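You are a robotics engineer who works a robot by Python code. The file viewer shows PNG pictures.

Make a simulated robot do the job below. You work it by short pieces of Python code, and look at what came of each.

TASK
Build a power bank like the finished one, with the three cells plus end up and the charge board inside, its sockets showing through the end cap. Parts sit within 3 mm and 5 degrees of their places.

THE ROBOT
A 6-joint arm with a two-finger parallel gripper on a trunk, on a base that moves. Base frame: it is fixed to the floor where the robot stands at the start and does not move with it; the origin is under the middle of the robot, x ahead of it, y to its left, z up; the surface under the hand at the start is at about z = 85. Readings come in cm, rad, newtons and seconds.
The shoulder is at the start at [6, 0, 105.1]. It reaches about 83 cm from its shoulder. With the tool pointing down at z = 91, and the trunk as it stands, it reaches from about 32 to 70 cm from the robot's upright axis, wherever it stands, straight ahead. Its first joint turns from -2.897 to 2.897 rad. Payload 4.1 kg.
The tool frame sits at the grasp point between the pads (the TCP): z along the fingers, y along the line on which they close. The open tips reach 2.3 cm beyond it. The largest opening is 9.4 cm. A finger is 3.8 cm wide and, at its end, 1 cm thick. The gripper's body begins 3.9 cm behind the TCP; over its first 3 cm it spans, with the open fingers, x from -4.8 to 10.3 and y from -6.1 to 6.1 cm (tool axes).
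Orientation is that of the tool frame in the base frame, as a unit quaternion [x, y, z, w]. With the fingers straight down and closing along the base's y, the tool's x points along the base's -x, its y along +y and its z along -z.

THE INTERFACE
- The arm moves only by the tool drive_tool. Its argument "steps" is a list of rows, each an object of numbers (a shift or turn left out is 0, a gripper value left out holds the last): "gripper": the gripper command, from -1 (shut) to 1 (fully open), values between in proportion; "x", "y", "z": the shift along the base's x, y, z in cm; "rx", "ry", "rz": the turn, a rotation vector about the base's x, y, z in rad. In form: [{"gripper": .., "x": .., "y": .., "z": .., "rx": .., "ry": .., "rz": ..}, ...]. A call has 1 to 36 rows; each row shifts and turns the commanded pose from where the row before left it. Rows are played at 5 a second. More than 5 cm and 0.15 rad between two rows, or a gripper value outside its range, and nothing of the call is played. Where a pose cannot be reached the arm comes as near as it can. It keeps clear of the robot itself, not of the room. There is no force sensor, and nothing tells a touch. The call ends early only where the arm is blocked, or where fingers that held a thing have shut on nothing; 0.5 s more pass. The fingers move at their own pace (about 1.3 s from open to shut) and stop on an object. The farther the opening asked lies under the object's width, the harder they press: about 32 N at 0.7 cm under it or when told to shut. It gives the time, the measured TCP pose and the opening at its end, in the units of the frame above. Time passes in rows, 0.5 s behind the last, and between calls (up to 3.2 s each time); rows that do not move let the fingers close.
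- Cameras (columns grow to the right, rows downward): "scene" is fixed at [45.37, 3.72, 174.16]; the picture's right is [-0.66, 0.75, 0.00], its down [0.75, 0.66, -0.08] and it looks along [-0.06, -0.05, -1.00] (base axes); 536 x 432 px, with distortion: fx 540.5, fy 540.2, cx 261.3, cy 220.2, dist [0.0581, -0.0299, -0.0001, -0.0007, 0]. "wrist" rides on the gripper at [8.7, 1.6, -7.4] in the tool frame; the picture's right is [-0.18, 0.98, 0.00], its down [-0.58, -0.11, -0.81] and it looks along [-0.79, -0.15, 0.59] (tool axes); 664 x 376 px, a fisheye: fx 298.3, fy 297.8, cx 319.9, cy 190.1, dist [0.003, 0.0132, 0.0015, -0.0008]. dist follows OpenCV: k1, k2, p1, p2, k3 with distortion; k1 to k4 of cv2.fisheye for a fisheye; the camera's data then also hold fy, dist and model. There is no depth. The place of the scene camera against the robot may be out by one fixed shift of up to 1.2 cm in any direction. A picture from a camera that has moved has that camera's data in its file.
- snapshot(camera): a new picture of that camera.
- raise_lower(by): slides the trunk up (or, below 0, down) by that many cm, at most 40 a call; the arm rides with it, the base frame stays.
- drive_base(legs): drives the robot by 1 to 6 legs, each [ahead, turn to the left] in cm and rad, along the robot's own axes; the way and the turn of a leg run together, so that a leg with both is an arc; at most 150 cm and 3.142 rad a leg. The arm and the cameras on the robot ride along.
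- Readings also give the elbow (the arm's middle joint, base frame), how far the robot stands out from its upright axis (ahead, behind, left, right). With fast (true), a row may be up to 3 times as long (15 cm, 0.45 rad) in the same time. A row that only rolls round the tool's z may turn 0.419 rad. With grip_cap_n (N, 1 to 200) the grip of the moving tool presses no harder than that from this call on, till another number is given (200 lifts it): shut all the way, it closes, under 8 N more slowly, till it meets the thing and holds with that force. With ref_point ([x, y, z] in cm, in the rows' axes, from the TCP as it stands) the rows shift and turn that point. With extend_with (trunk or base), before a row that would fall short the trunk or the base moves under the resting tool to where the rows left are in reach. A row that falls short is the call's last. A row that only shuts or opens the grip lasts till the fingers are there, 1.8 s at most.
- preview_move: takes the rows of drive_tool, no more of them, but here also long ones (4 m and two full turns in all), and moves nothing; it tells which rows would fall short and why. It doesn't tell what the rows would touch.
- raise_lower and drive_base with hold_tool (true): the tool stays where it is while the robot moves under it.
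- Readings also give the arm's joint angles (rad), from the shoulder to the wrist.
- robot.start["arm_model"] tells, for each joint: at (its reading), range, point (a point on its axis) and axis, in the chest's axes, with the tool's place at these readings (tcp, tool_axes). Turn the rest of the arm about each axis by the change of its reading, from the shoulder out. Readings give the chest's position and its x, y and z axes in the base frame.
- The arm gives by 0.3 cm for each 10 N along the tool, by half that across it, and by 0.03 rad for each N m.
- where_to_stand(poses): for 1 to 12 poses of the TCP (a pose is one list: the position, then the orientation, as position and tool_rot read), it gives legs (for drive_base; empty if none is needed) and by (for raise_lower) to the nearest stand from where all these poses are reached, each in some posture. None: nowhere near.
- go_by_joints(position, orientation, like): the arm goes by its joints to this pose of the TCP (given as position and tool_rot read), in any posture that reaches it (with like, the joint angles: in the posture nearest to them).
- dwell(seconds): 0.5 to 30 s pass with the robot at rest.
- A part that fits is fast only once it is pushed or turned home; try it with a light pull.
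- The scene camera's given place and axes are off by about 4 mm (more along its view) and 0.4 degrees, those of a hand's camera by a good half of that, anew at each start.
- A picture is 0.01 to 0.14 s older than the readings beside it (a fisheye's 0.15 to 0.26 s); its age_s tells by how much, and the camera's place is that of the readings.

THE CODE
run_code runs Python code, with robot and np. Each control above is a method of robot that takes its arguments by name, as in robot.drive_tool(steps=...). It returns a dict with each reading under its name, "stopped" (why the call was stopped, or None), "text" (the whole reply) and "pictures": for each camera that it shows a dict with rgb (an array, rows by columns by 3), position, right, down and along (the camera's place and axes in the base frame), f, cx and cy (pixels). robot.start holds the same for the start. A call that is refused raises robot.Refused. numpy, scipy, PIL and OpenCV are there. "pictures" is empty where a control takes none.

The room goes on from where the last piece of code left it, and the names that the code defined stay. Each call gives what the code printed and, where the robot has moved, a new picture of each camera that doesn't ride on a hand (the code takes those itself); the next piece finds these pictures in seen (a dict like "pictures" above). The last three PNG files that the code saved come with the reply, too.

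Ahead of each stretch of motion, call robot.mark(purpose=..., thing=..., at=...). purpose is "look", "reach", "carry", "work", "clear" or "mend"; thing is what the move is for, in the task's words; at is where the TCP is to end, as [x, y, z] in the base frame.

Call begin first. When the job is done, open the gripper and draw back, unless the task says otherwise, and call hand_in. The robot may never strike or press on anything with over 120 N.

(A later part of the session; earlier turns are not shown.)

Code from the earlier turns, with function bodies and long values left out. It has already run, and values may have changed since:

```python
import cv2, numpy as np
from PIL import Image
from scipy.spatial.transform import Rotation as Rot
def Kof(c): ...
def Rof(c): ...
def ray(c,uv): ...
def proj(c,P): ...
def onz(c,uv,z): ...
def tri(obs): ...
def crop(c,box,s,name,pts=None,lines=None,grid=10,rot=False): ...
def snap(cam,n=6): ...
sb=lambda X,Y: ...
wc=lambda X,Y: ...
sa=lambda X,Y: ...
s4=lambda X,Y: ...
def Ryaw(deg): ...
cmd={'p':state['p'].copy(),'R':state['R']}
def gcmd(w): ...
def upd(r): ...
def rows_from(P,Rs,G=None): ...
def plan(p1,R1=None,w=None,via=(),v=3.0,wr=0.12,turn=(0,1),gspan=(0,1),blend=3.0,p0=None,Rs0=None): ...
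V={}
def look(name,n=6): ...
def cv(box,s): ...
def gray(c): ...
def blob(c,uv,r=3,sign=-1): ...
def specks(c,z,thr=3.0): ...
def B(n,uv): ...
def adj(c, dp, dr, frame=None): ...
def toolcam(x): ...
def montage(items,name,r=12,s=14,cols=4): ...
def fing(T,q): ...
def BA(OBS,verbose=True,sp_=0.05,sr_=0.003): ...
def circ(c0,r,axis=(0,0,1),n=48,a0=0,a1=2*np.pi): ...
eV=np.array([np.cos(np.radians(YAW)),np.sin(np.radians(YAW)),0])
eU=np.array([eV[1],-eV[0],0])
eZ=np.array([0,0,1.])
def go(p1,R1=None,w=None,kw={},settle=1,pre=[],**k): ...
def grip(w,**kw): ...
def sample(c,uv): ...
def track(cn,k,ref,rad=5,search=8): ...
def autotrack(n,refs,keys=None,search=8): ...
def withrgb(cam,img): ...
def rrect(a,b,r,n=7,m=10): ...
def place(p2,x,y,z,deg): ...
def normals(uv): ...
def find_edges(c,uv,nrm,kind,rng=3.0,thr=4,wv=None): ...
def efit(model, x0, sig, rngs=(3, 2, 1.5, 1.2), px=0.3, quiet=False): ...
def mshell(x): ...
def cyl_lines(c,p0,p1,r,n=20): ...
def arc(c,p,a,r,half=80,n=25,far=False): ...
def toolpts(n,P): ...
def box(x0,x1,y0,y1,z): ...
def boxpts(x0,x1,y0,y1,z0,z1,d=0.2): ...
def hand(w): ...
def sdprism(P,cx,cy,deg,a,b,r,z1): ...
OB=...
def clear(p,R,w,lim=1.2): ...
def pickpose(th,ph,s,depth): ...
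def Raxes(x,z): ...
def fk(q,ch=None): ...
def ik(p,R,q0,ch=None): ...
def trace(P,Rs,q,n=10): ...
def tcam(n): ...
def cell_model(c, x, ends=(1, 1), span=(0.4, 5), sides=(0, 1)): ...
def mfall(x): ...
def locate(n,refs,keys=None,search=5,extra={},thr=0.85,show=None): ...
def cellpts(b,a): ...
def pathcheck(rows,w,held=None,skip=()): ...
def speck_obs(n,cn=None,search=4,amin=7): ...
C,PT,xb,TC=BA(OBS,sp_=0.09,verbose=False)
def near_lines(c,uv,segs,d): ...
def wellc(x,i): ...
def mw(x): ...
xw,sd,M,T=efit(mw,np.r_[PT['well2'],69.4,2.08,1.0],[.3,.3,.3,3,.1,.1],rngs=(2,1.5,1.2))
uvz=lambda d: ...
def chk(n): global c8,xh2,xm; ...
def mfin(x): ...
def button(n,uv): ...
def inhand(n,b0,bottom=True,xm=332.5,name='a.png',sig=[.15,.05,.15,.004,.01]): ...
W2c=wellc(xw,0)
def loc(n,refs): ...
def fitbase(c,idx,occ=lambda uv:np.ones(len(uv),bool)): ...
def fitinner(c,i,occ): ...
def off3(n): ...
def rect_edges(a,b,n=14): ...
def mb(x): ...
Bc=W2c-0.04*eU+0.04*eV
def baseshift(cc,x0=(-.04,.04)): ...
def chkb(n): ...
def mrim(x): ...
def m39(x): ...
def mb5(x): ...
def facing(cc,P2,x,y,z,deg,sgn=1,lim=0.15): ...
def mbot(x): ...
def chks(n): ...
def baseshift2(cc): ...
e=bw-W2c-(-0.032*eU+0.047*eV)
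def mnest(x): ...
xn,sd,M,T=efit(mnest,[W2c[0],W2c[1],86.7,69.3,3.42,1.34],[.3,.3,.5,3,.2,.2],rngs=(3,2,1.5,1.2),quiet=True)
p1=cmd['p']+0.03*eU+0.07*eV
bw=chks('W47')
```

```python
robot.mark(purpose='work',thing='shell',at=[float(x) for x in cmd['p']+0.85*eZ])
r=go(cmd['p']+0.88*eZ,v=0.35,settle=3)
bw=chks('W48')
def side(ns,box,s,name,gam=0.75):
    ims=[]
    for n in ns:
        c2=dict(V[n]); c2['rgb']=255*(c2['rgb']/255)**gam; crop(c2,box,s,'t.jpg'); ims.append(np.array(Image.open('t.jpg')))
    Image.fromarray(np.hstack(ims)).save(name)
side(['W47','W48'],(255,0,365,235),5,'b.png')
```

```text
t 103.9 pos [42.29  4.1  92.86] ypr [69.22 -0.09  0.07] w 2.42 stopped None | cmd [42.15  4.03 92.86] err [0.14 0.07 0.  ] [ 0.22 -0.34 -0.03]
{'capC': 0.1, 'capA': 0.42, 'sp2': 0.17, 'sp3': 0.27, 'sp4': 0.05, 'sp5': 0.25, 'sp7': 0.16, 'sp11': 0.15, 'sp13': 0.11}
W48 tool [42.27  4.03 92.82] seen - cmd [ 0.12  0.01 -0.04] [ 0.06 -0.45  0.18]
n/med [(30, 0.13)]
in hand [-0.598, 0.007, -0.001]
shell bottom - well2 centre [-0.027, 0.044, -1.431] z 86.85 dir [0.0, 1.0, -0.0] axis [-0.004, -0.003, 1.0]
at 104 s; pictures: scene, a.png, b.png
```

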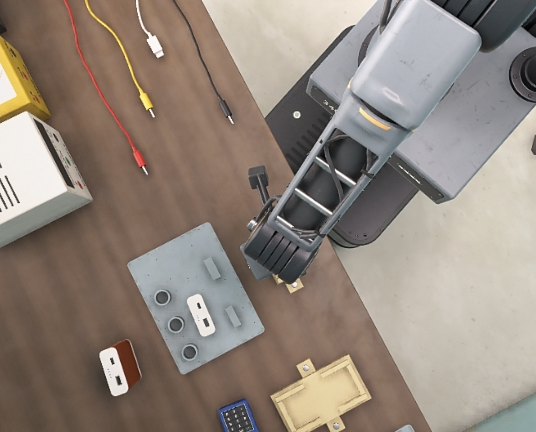

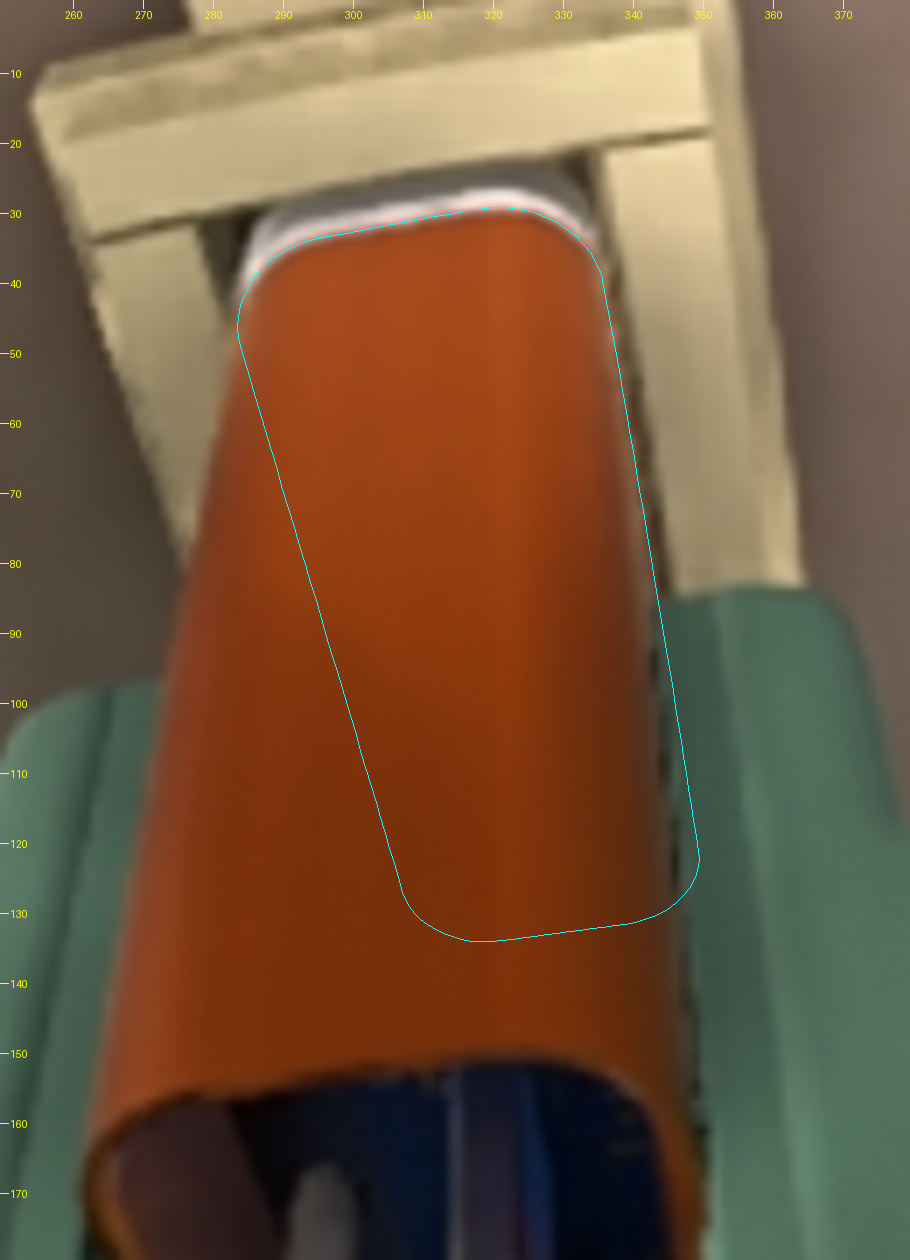

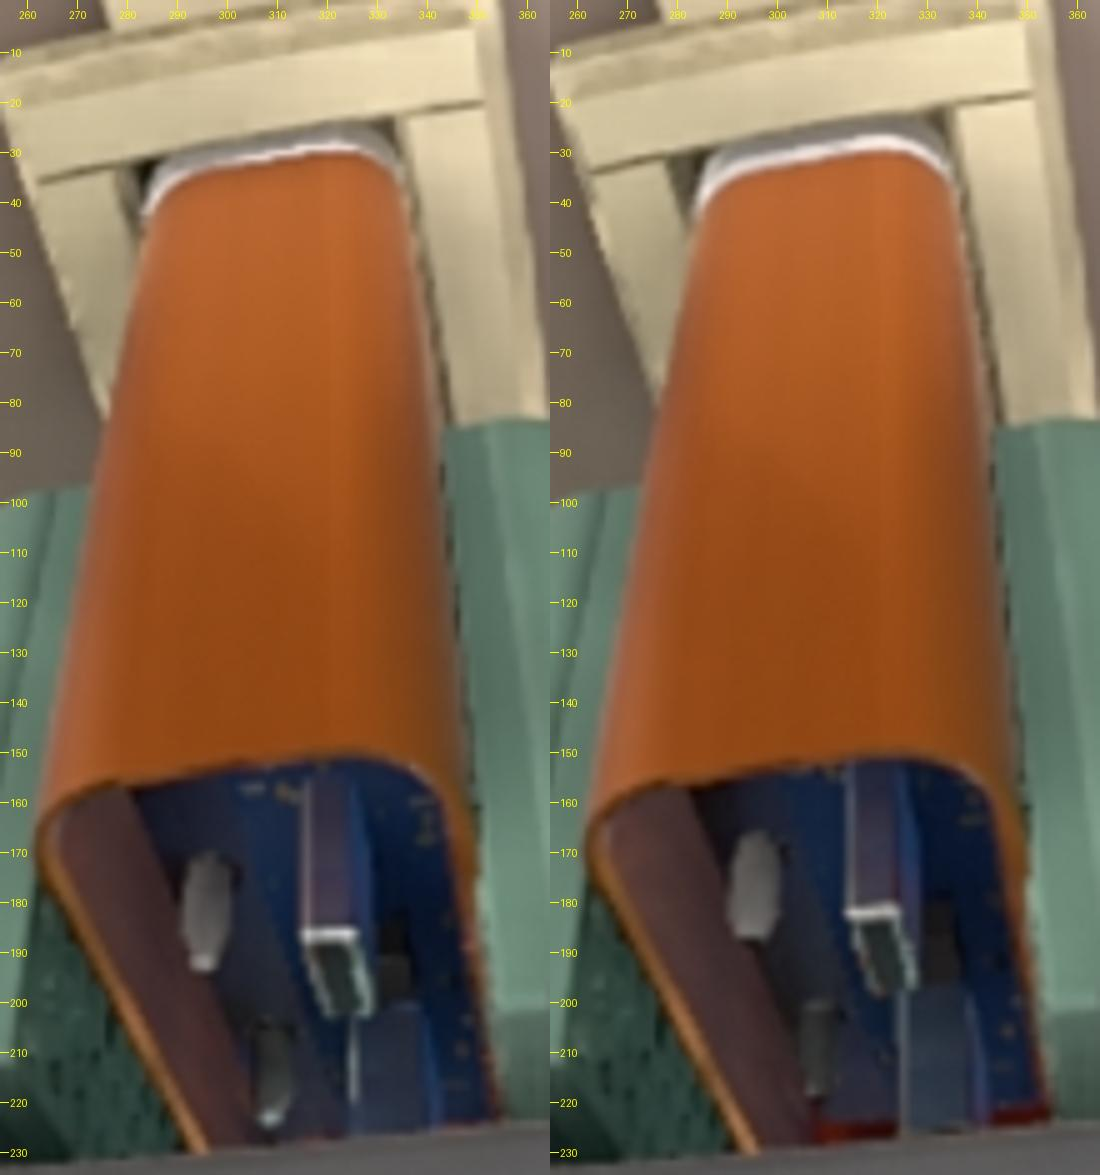

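```python
grp={'W2':0,'W3':0,'S0':0,'W22':1,'W23':2,'W28':3,'W29':3,'W30':3,'W44':4,'W45':4,'W33':4,'W34':4}
def mfl(x):
    M=[]
    for n,g in grp.items():
        cc=C[n]; ctr=W2c+(0 if g==0 else x[2+2*g]*eU+x[3+2*g]*eV); P2=rrect(x[0],x[1],x[2],n=10); P=place(P2,ctr[0],ctr[1],x[3],69.24)
        if n=='S0': mk=np.ones(len(P),bool)
        elif n in('W2','W3'): mk=(P2[:,1]>0.3)|((P2[:,0]<-2.7)&(P2[:,1]>-1))
        elif n in('W33','W34'): mk=(P2[:,1]>0.8)&(P2[:,0]>0)
        else: mk=P2[:,0]<-2.5
        M.append(dict(c=cc,uv=proj(cc,P),kind='edge',mask=lambda uv,mk=mk:mk))
        if g>0 and n not in('W33','W34'):
            w1_=ctr-xw[4]*eV; w1_[2]=x[3]; M.append(dict(c=cc,uv=arc(cc,w1_,eZ,x[12],55),kind='edge',thr=2))
            if n in('W22','W23','W28'): M.append(dict(c=cc,uv=arc(cc,ctr-xw[4]*eV,eZ,xw[5],120),kind='ridge',thr=6))
    return M
xl,sd,M,T=efit(mfl,[3.32,1.25,.7,86.6,-.03,.01,-.06,.03,-.04,.05,-.03,.045,1.07],[.2,.2,.2,.3]+[.1]*9,rngs=(2,1.5,1.2,1)); print(xl.round(3).tolist(),sd)
crop(C['W34'],(500,0,620,120),8,'a.png',lines=[M[-1]['uv']])
def prof(n,x0=303,x1=314):
    cc=C[n]; out=[]
    vs=np.arange(-3.75,-3.0,0.025)
    return vs,np.mean([sample(cc,proj(cc,[np.r_[(W2c+u*eU+v*eV)[:2],86.6] for v in vs])) for u in np.linspace(-.4,.4,9)],0)
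for n in('W30','W44','W45','W46','W47','W48'):
    vs,p=prof(n); print(n,' '.join('%3d'%v for v in p[:,2]))
print('   ',' '.join('%3d'%round(-100*v) for v in vs))
for n,a,b in(('W47',(295.2,192),(308.5,223)),('W48',(295,186),(308.5,217.5))): print(n,[uvz(q-W2c) for q in onz(C[n],[a,b],93.93)])
print([uvz(q-W2c) for q in onz(C['W31'],[(319.4,221.6)],93.93)],[uvz(q-W2c) for q in onz(C['W23'],[(296,162)],93.93)])
```

```text
n/med [(45, 0.18), (28, 0.16), (104, 0.26), (32, 0.12), (25, 0.09), (25, 0.11), (31, 0.07), (25, 0.13), (25, 0.12), (30, 0.2), (20, 0.17), (25, 0.1), (32, 0.13), (23, 0.12), (32, 0.14), (24, 0.1), (32, 0.38), (20, 0.27), (32, 0.18), (22, 0.41), (2, 0.29), (11, 0.07)]
[3.346, 1.236, 0.67, 86.583, -0.027, 0.006, -0.065, 0.026, -0.045, 0.056, -0.035, 0.035, 1.067] [0.   0.   0.01 0.   0.   0.   0.   0.   0.   0.   0.   0.   0.  ]
W30 158 158 159 160 161 161 160 154 142 128 114 103  96  95  98 105 116 133 153 173 191 203 208 209 207 203 199 194 190 186
W44 155 154 154 154 154 155 156 153 143 123 102  89  82  82  84  88  96 113 140 171 193 204 206 204 202 199 196 192 189 186
W45 146 145 145 145 146 146 143 132 115  99  90  85  86  90  98 112 133 156 179 194 199 200 198 195 191 187 184 181 179 179
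W46 134 133 133 133 134 133 127 112  95  83  79  83  90  97 105 117 134 150 162 169 170 169 163 152 129 100  74  54  42  36
W47 134 133 133 133 135 135 133 122 104  89  80  79  84  91  99 111 129 148 149 127  92  61  41  30  28  27  27  27  27  28
W48 136 135 135 135 136 136 129 115  96  82  75  76  81  84  89  98 115 142 168 183 185 172 141 104  72  49  38  33  31  30
    375 372 370 368 365 363 360 358 355 353 350 348 345 343 340 338 335 333 330 328 325 323 320 318 315 313 310 308 305 303
W47 [[0.587, -1.032, 5.647], [0.603, 1.072, 5.647]]
W48 [[0.642, -1.05, 5.647], [0.642, 1.057, 5.647]]
[[0.612, 1.088, 5.647]] [[0.59, -1.007, 5.647]]
at 104 s; pictures: a.png
```

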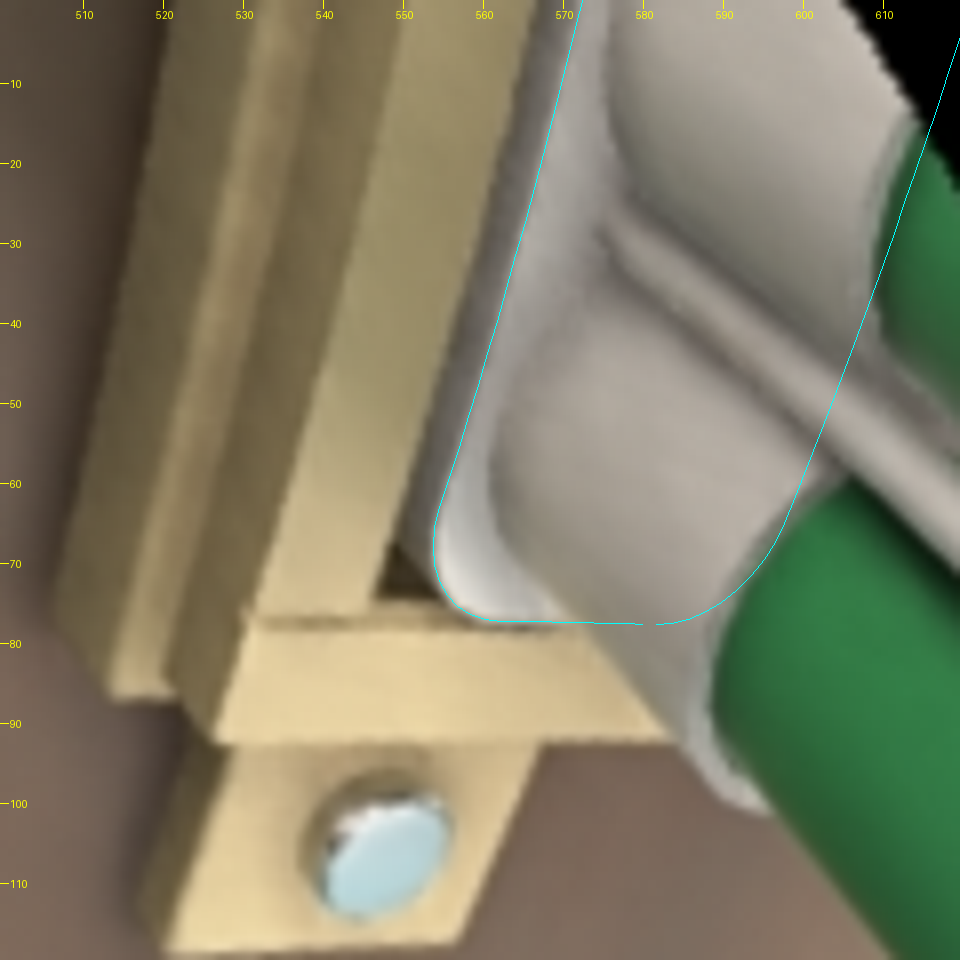

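```python
robot.mark(purpose='work',thing='shell',at=[float(cmd['p'][0]),float(cmd['p'][1]),92.5])
Rn=Rot.from_rotvec(0.003*eV-0.002*eU)*cmd['R']
r=go(cmd['p']+1.68*eZ+0.035*eU-0.02*eV,Rn,v=0.6,settle=3)
bw=chks('W49'); M=baseshift2(C['W49'])
vs,p=prof('W49'); print(' '.join('%3d'%v for v in p[:,2])); print(' '.join('%3d'%round(-100*v) for v in vs))
```

```text
t 105.6 pos [42.36  4.14 94.55] ypr [69.22  0.31 -0.35] w 2.42 stopped None | cmd [42.17  4.   94.54] err [0.19 0.14 0.01] [-0.15 -0.13 -0.03]
{'capC': 0.15, 'capA': 0.36, 'sp2': 0.04, 'sp3': 0.16, 'sp4': 0.25, 'sp5': 0.08, 'sp7': 0.23, 'sp11': 0.22, 'sp12': 0.21, 'sp13': 0.1, 'sp14': 0.23}
W49 tool [42.4   4.13 94.58] seen - cmd [0.23 0.14 0.04] [-0.34 -0.27  0.08]
n/med [(31, 0.16)]
in hand [-0.593, 0.01, -0.001]
shell bottom - well2 centre [0.044, 0.125, 0.323] z 88.61 dir [0.002, 1.0, -0.01] axis [-0.0, 0.006, 1.0]
n/med [(19, 0.07)]
base [-0.004, 0.052]
159 159 158 158 158 159 160 157 147 127 105  90  83  84  87  94 105 124 152 183 206 216 218 216 213 209 204 198 193 189
375 372 370 368 365 363 360 358 355 353 350 348 345 343 340 338 335 333 330 328 325 323 320 318 315 313 310 308 305 303
at 106 s; pictures: scene, a.png
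```

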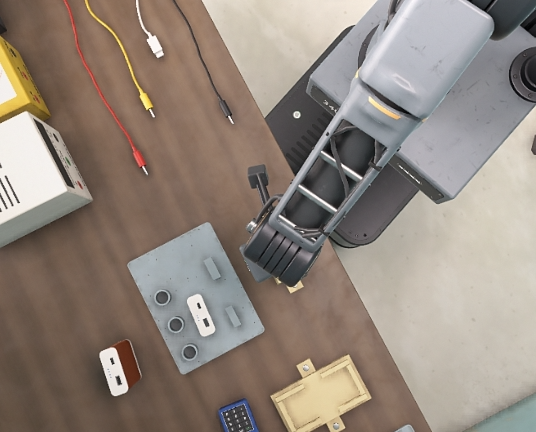

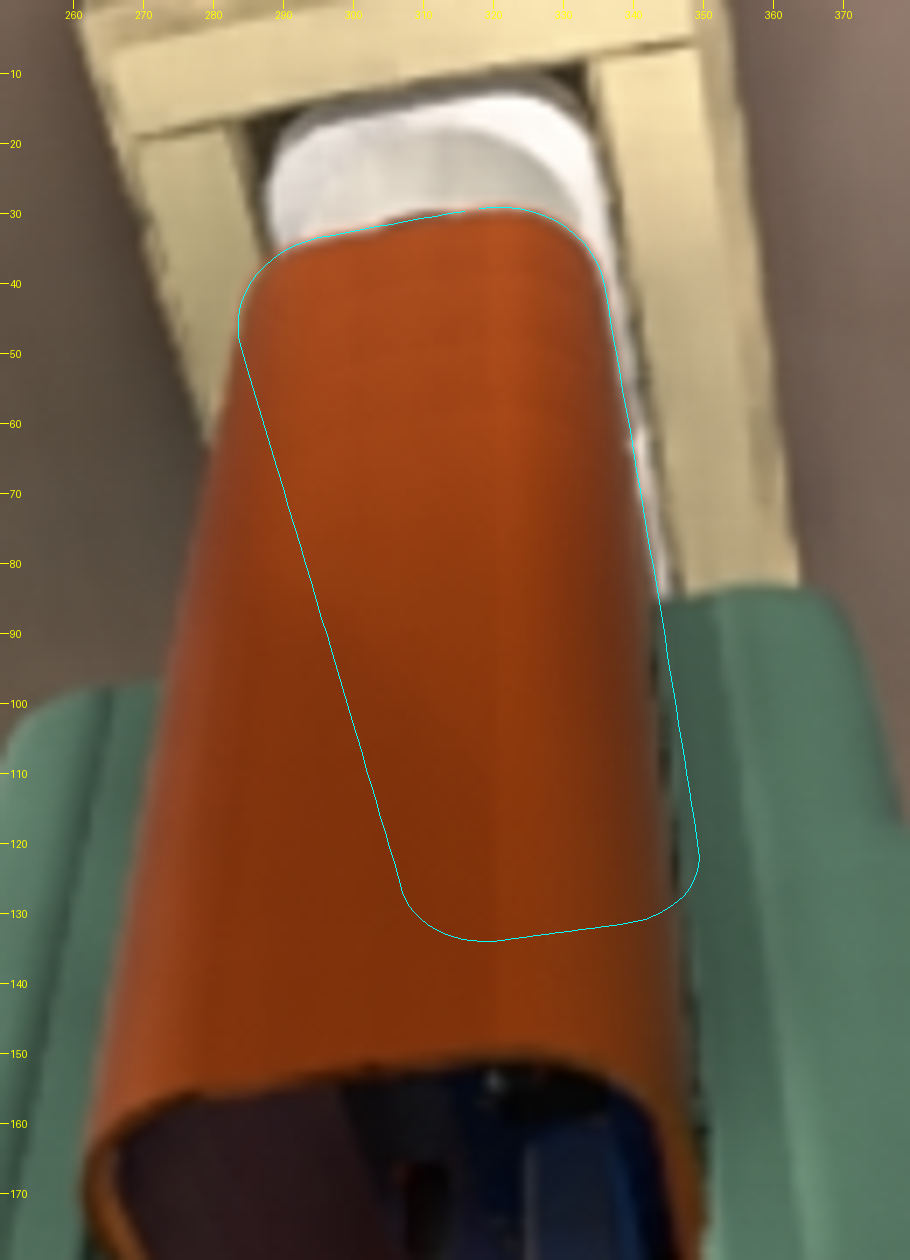

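```python
p1=cmd['p']-0.04*eU-0.09*eV
r=go(p1-1.55*eZ,via=[p1-0.12*eZ],blend=0.05,v=0.4,settle=3)
bw=chks('W50'); vs,p=prof('W50'); print(' '.join('%3d'%v for v in p[:,2]))
if bw[2]<87.3:
    e=bw-W2c-(-0.01*eU+0.02*eV); e[2]=0; p1=cmd['p']-e
    r=go(p1-(bw[2]-86.6+1.1)*eZ,via=[p1-0.15*eZ],blend=0.05,v=0.3,settle=2)
    bw=chks('W51'); vs,p=prof('W51'); print(' '.join('%3d'%v for v in p[:,2]))
    side(['W47','W51'],(255,0,365,235),5,'b.png')
```

```text
t 107.5 pos [42.1   4.09 92.87] ypr [69.22  0.31 -0.35] w 2.42 stopped None | cmd [42.1   3.93 92.99] err [-0.    0.16 -0.12] [-0.15 -0.13 -0.03]
{'capC': 0.08, 'capA': 0.39, 'sp2': 0.08, 'sp3': 0.09, 'sp4': 0.13, 'sp5': 0.05, 'sp7': 0.16, 'sp11': 0.39, 'sp13': 0.2, 'sp14': 0.21}
W50 tool [42.28  3.98 92.97] seen - cmd [ 0.18  0.05 -0.02] [-0.29 -0.28  0.14]
n/med [(30, 0.12)]
in hand [-0.593, 0.006, 0.001]
shell bottom - well2 centre [-0.02, -0.056, -1.282] z 87.0 dir [0.001, 1.0, -0.009] axis [-0.0, 0.005, 1.0]
134 133 132 133 134 133 129 117  99  86  84  87  94 102 113 126 140 150 152 147 133 109  82  61  46  39  35  33  32  31
t 109.6 pos [42.18  4.06 92.49] ypr [69.38 -0.04 -0.25] w 2.42 stopped None | cmd [42.14  4.   91.49] err [0.04 0.06 1.  ] [-0.05 -0.48  0.13]
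{'capC': 0.15, 'capA': 0.4, 'sp2': 0.16, 'sp3': 0.11, 'sp4': 0.07, 'sp5': 0.1, 'sp6': 0.22, 'sp7': 0.15, 'sp11': 0.13, 'sp13': 0.17}
W51 tool [42.32  4.02 92.53] seen - cmd [0.18 0.03 1.04] [-0.08 -0.72  0.13]
n/med [(31, 0.16)]
in hand [-0.614, 0.01, 0.006]
shell bottom - well2 centre [0.037, 0.036, -1.715] z 86.57 dir [0.001, 1.0, -0.003] axis [-0.006, -0.001, 1.0]
134 134 134 135 136 136 131 117  97  83  81  88  98 109 119 129 136 132 109  78  52  36  28  26  26  26  27  27  27  28
at 110 s; pictures: scene, a.png, b.png
```

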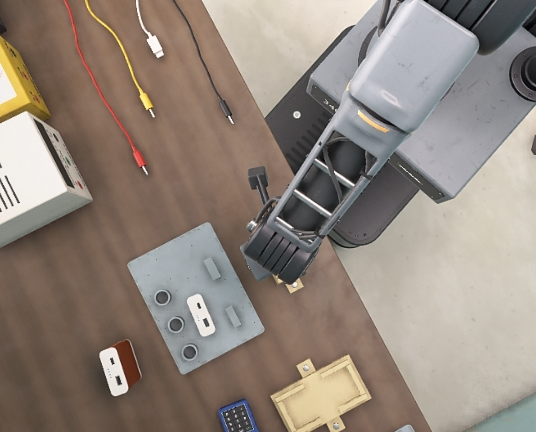

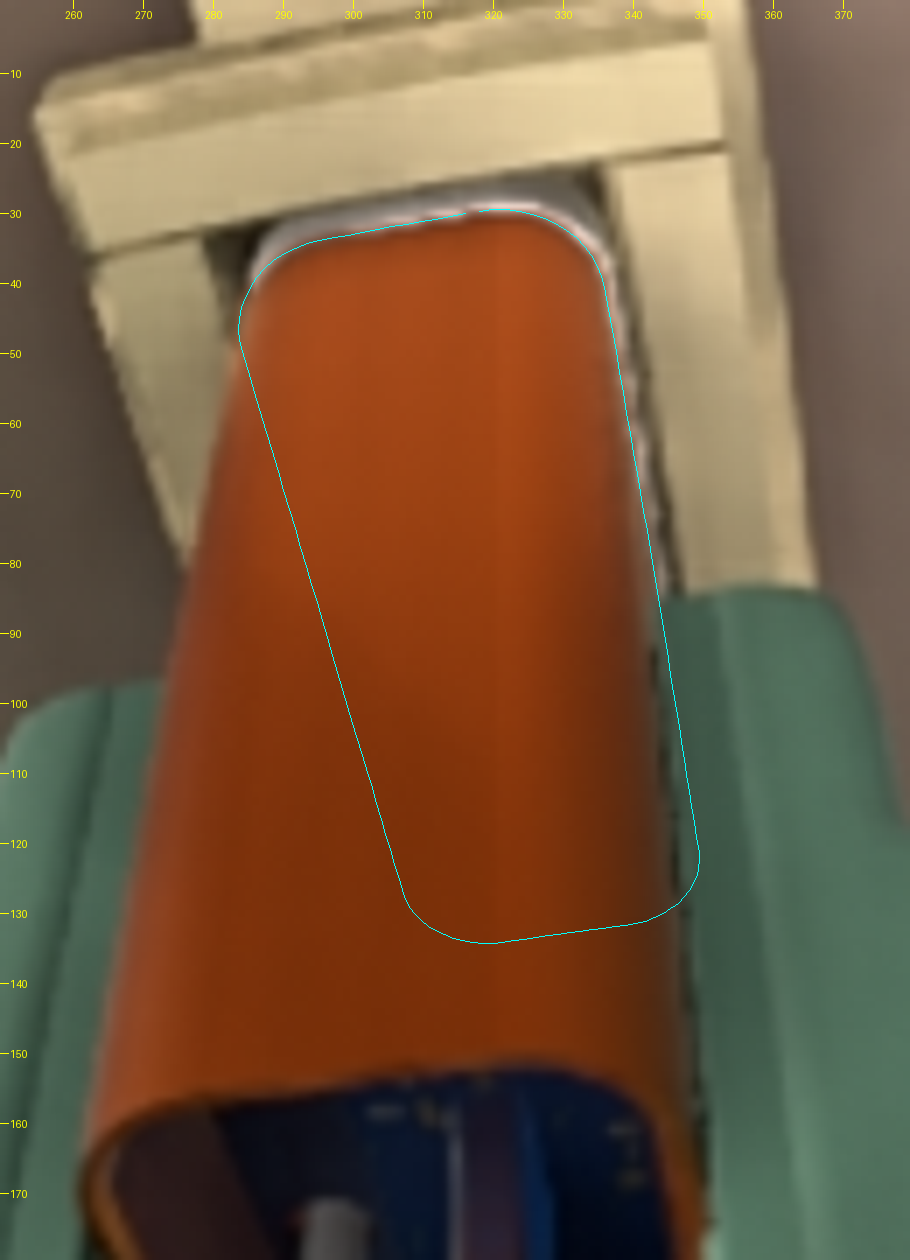

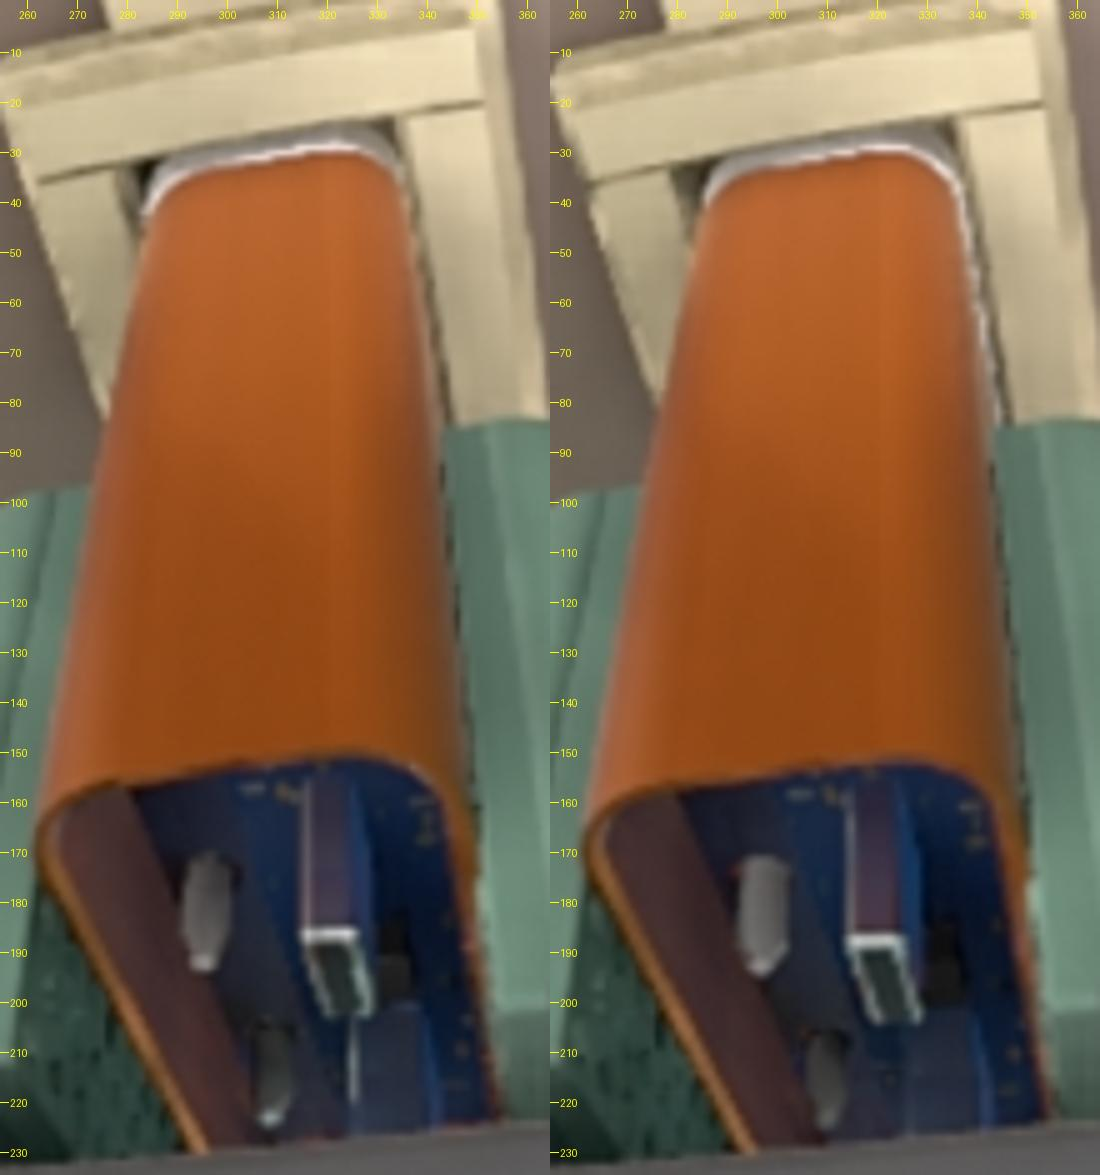

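```python
robot.mark(purpose='work',thing='shell',at=[float(x) for x in cmd['p']+1.3*eZ])
r=go(cmd['p']+1.33*eZ-0.04*eU,v=0.45,settle=3)
bw=chks('W52')
side(['W51','W52'],(255,0,365,235),5,'b.png')
```

```text
t 111.3 pos [42.28  3.81 92.75] ypr [69.23  0.28 -0.61] w 2.42 stopped None | cmd [42.1   4.01 92.82] err [ 0.18 -0.2  -0.07] [-0.41 -0.17 -0.02]
{'capC': 0.12, 'capA': 0.69, 'sp2': 0.06, 'sp3': 0.11, 'sp4': 0.15, 'sp5': 0.25, 'sp7': 0.07, 'sp11': 0.22, 'sp13': 0.08, 'sp14': 0.24}
W52 tool [42.29  3.96 92.81] seen - cmd [ 0.19 -0.05 -0.01] [-0.25 -0.25  0.22]
n/med [(29, 0.09)]
in hand [-0.612, 0.017, 0.006]
shell bottom - well2 centre [-0.008, -0.066, -1.439] z 86.84 dir [-0.0, 1.0, -0.008] axis [0.0, 0.005, 1.0]
at 111 s; pictures: scene, a.png, b.png
```

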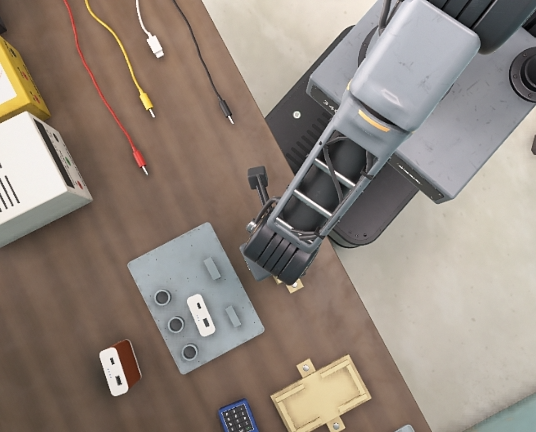

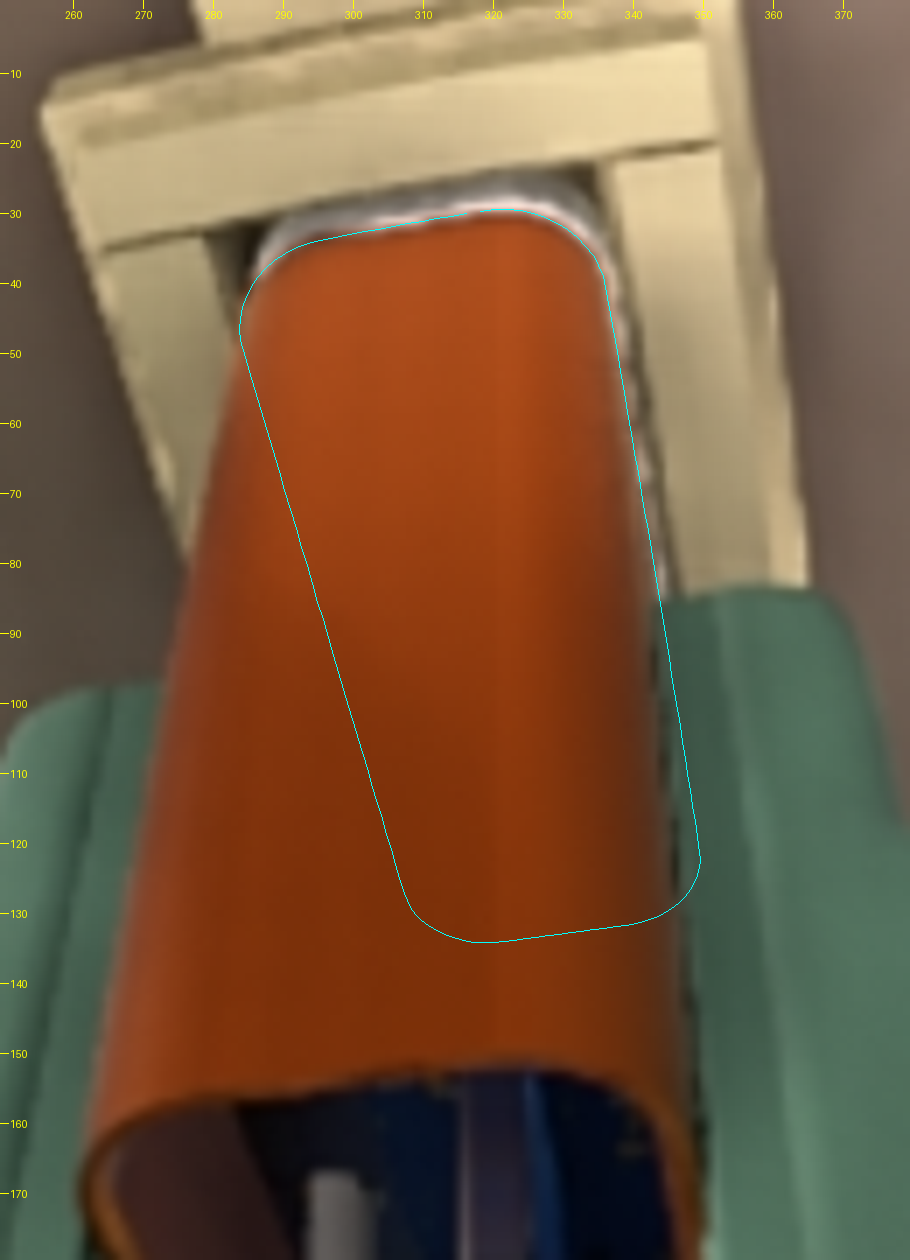

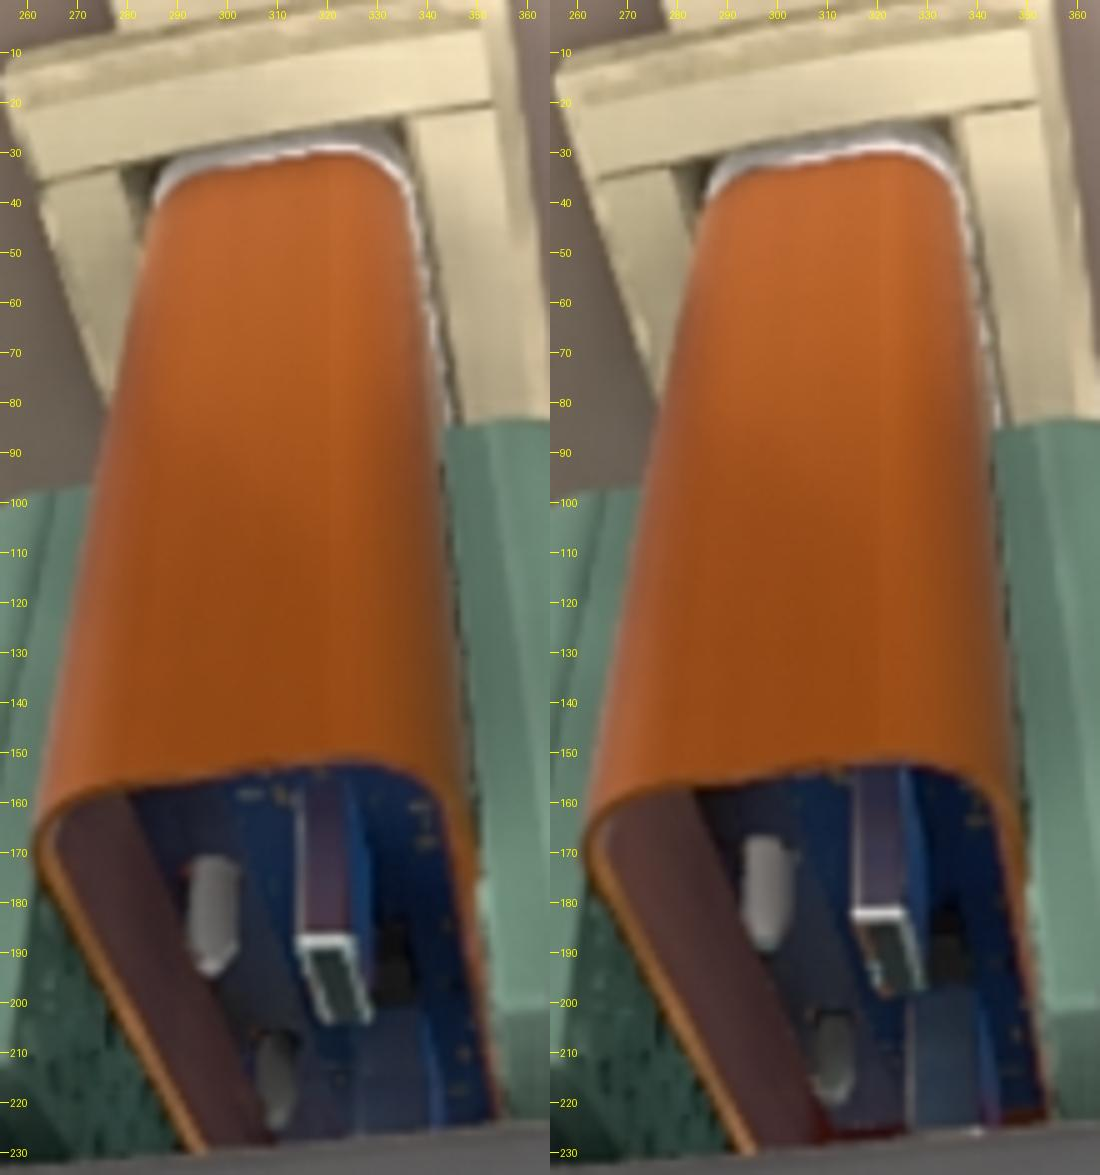

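```python
robot.mark(purpose='work',thing='shell',at=[float(x) for x in cmd['p']-0.3*eZ])
p1=cmd['p']+0.075*eV
r=go(p1-0.6*eZ,via=[p1-0.1*eZ],blend=.05,v=0.3,settle=1)
bw=chks('W53')
capv=('S0','W1','W6','W12','W17','W21','W36','W39','W42','W44')
def mcap(x):
    M=[]
    for n in capv:
        cc=C[n]; P,mk=facing(cc,rrect(*x[4:7]),*x[:4],sgn=-1,lim=0.05 if n!='S0' else -2)
        M.append(dict(c=cc,uv=proj(cc,P),kind='edge',mask=lambda uv,mk=mk:mk))
        if n!='S0':
            P,mk=facing(cc,rrect(*x[4:7]),x[0],x[1],x[2]-x[7],x[3],lim=0.3); M.append(dict(c=cc,uv=proj(cc,P),kind='edge',mask=lambda uv,mk=mk:mk))
    return M
xc,sd,M,T=efit(mcap,[57.8,1.72,86.3,66,3.34,1.25,.7,.1],[.3,.3,.3,3,.2,.2,.2,.2],rngs=(3,2,1.5,1.2),quiet=True); print(xc.round(3).tolist(),sd)
c2=dict(C['W9']); crop(c2,(130,145,190,210),14,'a.png',lines=[proj(c2,place(rrect(*xc[4:7]),*xc[:4]))])
c2=dict(C['W34']); c2['rgb']=255*(c2['rgb']/255)**0.7; crop(c2,(130,10,260,180),7,'b.png',lines=[proj(c2,place(rrect(*xc[4:7]),*xc[:4]))])
c2=dict(C['W19']); c2['rgb']=255*(c2['rgb']/255)**0.7; crop(c2,(355,25,445,160),8,'c.png')
```

```text
t 112.6 pos [42.15  4.11 92.56] ypr [69.38  0.06 -0.32] w 2.42 stopped None | cmd [42.13  4.08 92.22] err [0.02 0.03 0.34] [-0.12 -0.38  0.13]
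{'capC': 0.16, 'capA': 0.21, 'sp2': 0.21, 'sp3': 0.14, 'sp4': 0.11, 'sp5': 0.18, 'sp7': 0.27, 'sp13': 0.21}
W53 tool [42.3   4.09 92.5 ] seen - cmd [0.17 0.01 0.28] [-0.15 -0.7   0.06]
n/med [(29, 0.1)]
in hand [-0.622, 0.023, 0.002]
shell bottom - well2 centre [-0.002, 0.081, -1.749] z 86.53 dir [0.002, 1.0, -0.004] axis [-0.006, 0.001, 1.0]
[57.984, 1.796, 86.166, 65.312, 3.346, 1.248, 0.72, 0.029] [0.   0.   0.01 0.05 0.   0.   0.01 0.01]
Traceback (most recent call last):
  File "code76", line 16, in <module>
    c2=dict(C['W9']); crop(c2,(130,145,190,210),14,'a.png',lines=[proj(c2,place(rrect(*xc[4:7]),*xc[:4]))])
            ~^^^^^^
KeyError: 'W9'
at 113 s; pictures: scene, a.png
```

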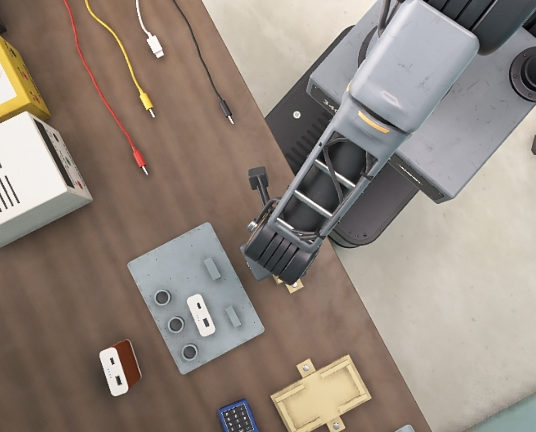

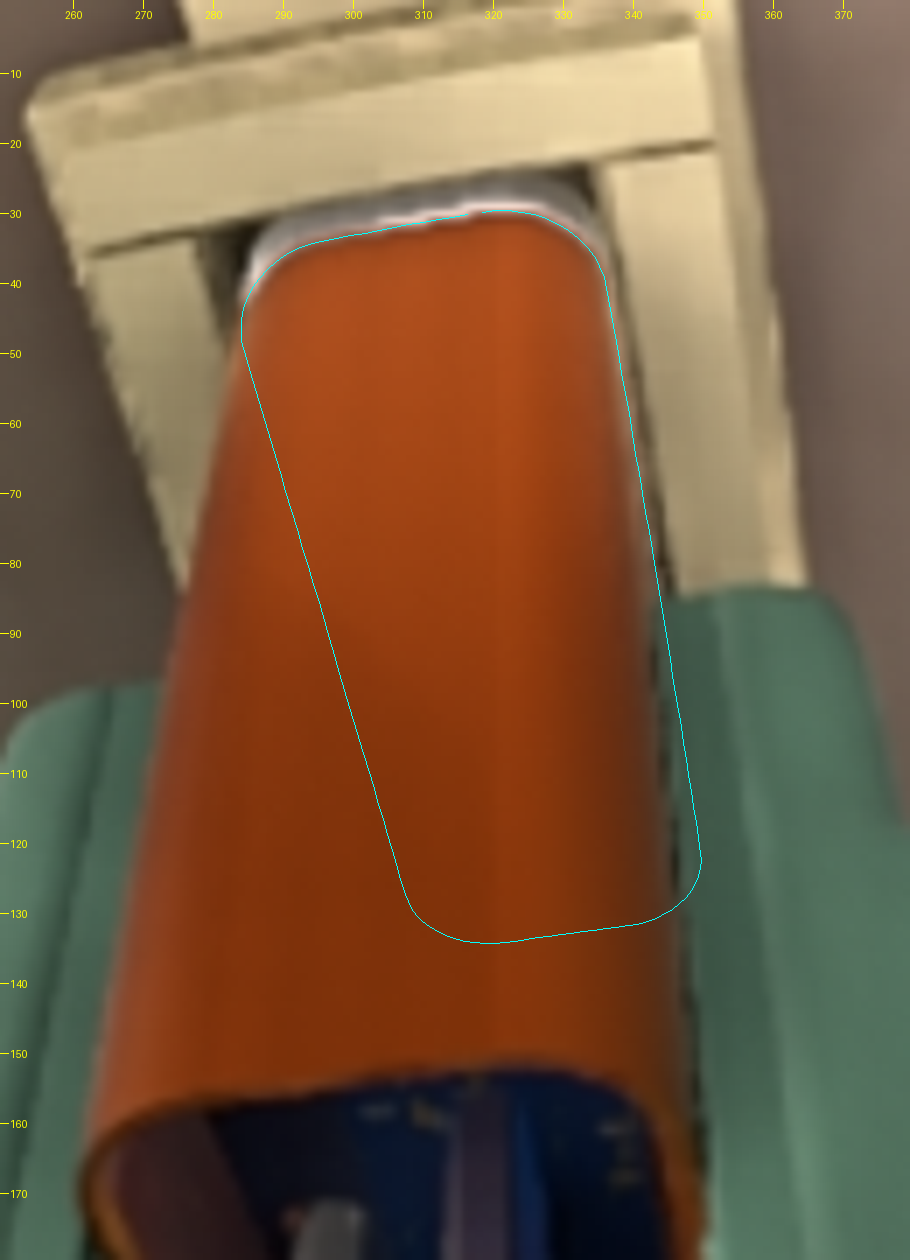

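```python
c2=dict(C['W34']); c2['rgb']=255*(c2['rgb']/255)**0.9; crop(c2,(130,10,260,180),7,'a.png',lines=[proj(c2,place(rrect(*xc[4:7]),*xc[:4]))])
c2=dict(C['W19']); c2['rgb']=255*(c2['rgb']/255)**0.9; crop(c2,(355,25,445,160),8,'b.png')
c2=dict(C['W41']); crop(c2,(430,70,560,150),9,'c.png',lines=[proj(c2,place(rrect(*xc[4:7]),*xc[:4]))])
cd=np.array([np.cos(np.radians(xc[3])),np.sin(np.radians(xc[3])),0]); cu=np.array([cd[1],-cd[0],0])
for k in('capC','capA'): print(k,(PT[k]-xc[:3])@np.array([cu,cd,eZ]).T)
```

```text
capC [-0.3  -1.51  0.01]
capA [-0.31  1.37  0.06]
at 113 s; pictures: a.png, b.png, c.png
```

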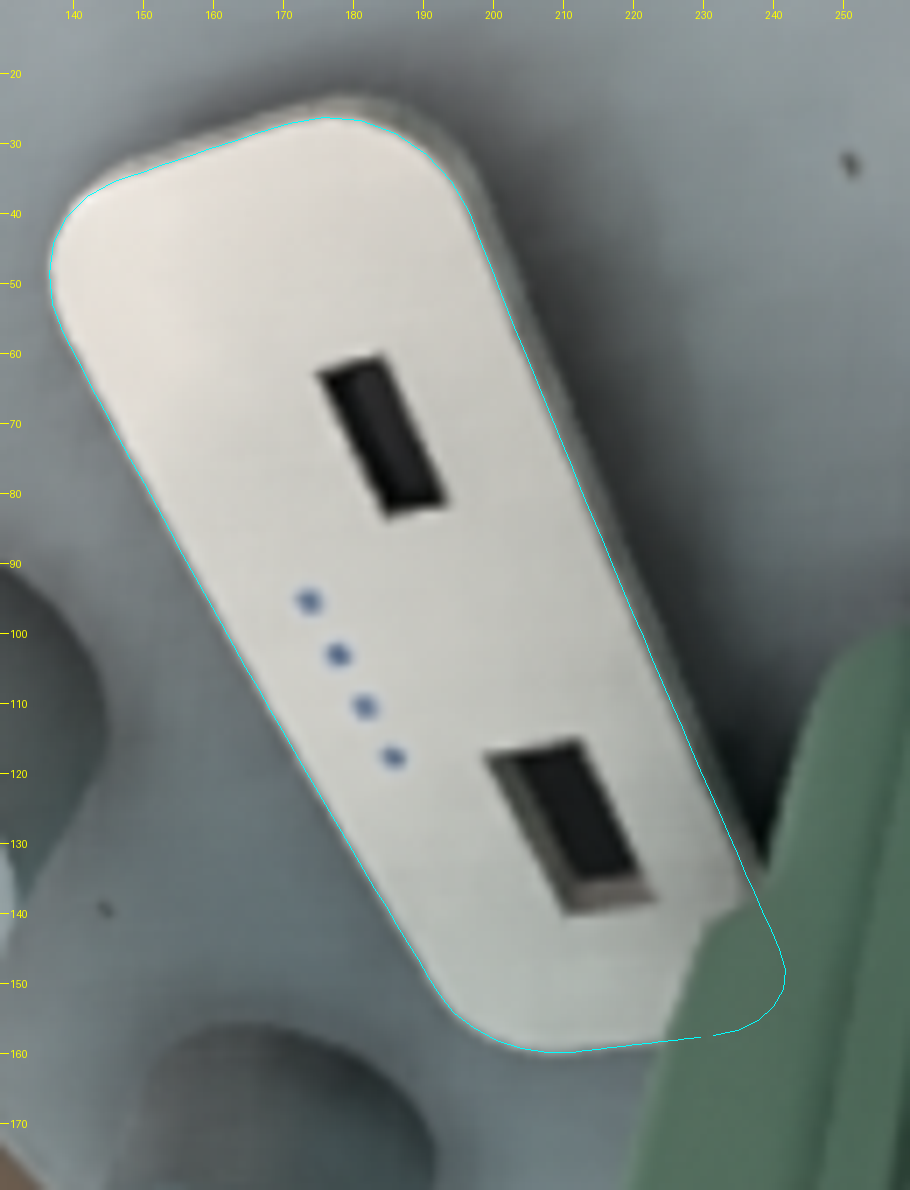

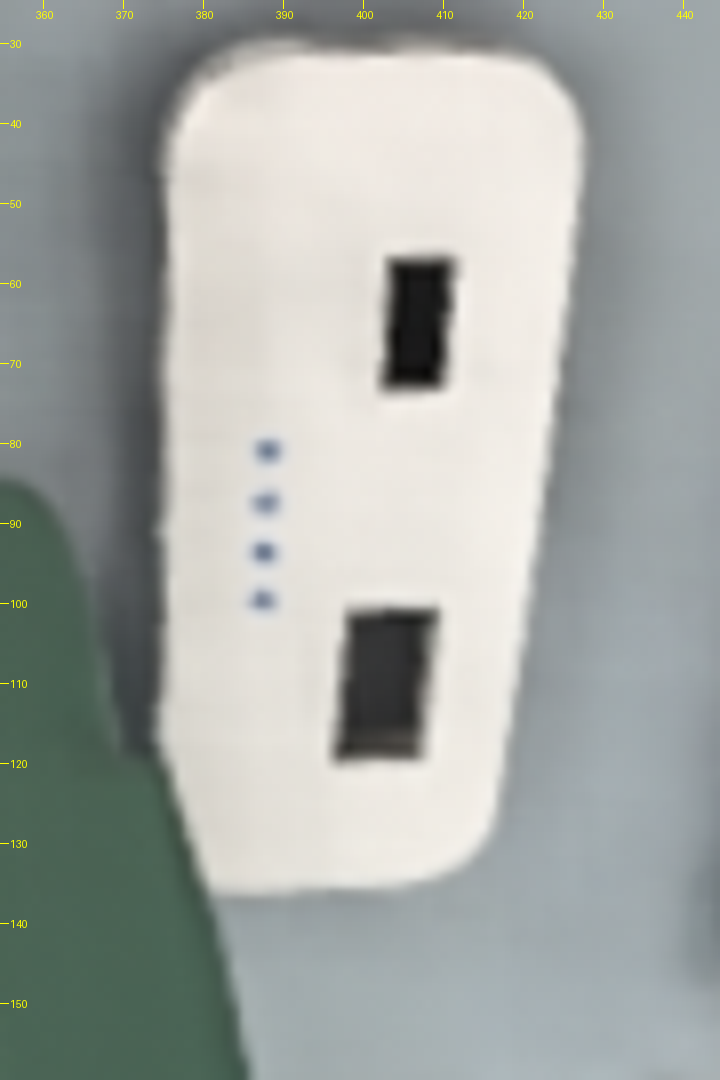

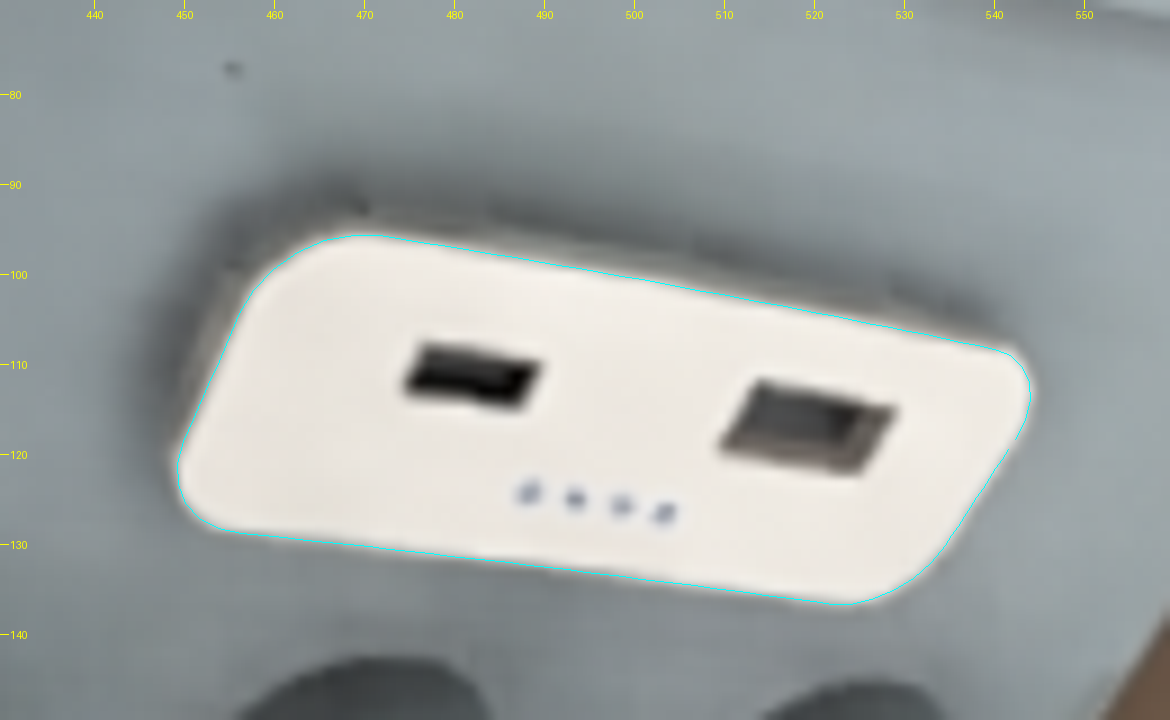

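```python
def mcol(x): return [dict(c=C[n],uv=proj(C[n],circ(x[:3],x[3])),kind='ridge',thr=3) for n in('W33','W34','W36','W39','W44')]
xk,sd,M,T=efit(mcol,[61.52,-.21,87.1,1.1],[.3,.3,.5,.2],rngs=(5,4,3,2)); print(xk)
for uv in[(343.5,123),(340,121),(334,92),(270,134),(278,131),(283,100)]:
    d=ray(TC,uv)[0]; print(uv,TC['position']+d*(1.8-TC['position'][0])/d[0])
for i,k in enumerate(('cell1','cell2','cell3')): OB['col%d'%i]=(*PT[k][:2],0,1.23,1.23,1.22,xk[2])
OB.pop('cap',None); OB['shell']=(*Bc[:2],69.25,3.35,1.26,.7,94.4)
RCp=Ryaw(xc[3]); gc=np.r_[xc[:2],88.13]
for w in(3.0,3.2): print(w,clear(gc,RCp,w))
```

```text
n/med [(48, 0.22), (48, 0.25), (48, 0.3), (48, 0.31), (48, 0.33)]
[61.63 -0.15 87.04  1.06]
(343.5, 123) [1.8  1.19 0.19]
(340, 121) [1.8  1.09 0.31]
(334, 92) [1.8  0.96 2.  ]
(270, 134) [ 1.8  -1.28  0.19]
(278, 131) [ 1.8  -1.01  0.27]
(283, 100) [ 1.8  -0.98  2.02]
3.0 {'fing/table': np.float64(0.78), 'fing/tray': 0.3, 'fing/col1': 0.09}
3.2 {'fing/table': np.float64(0.78), 'fing/tray': 0.3, 'fing/col1': 0.09}
at 113 s; pictures: none, as the robot has not moved
```

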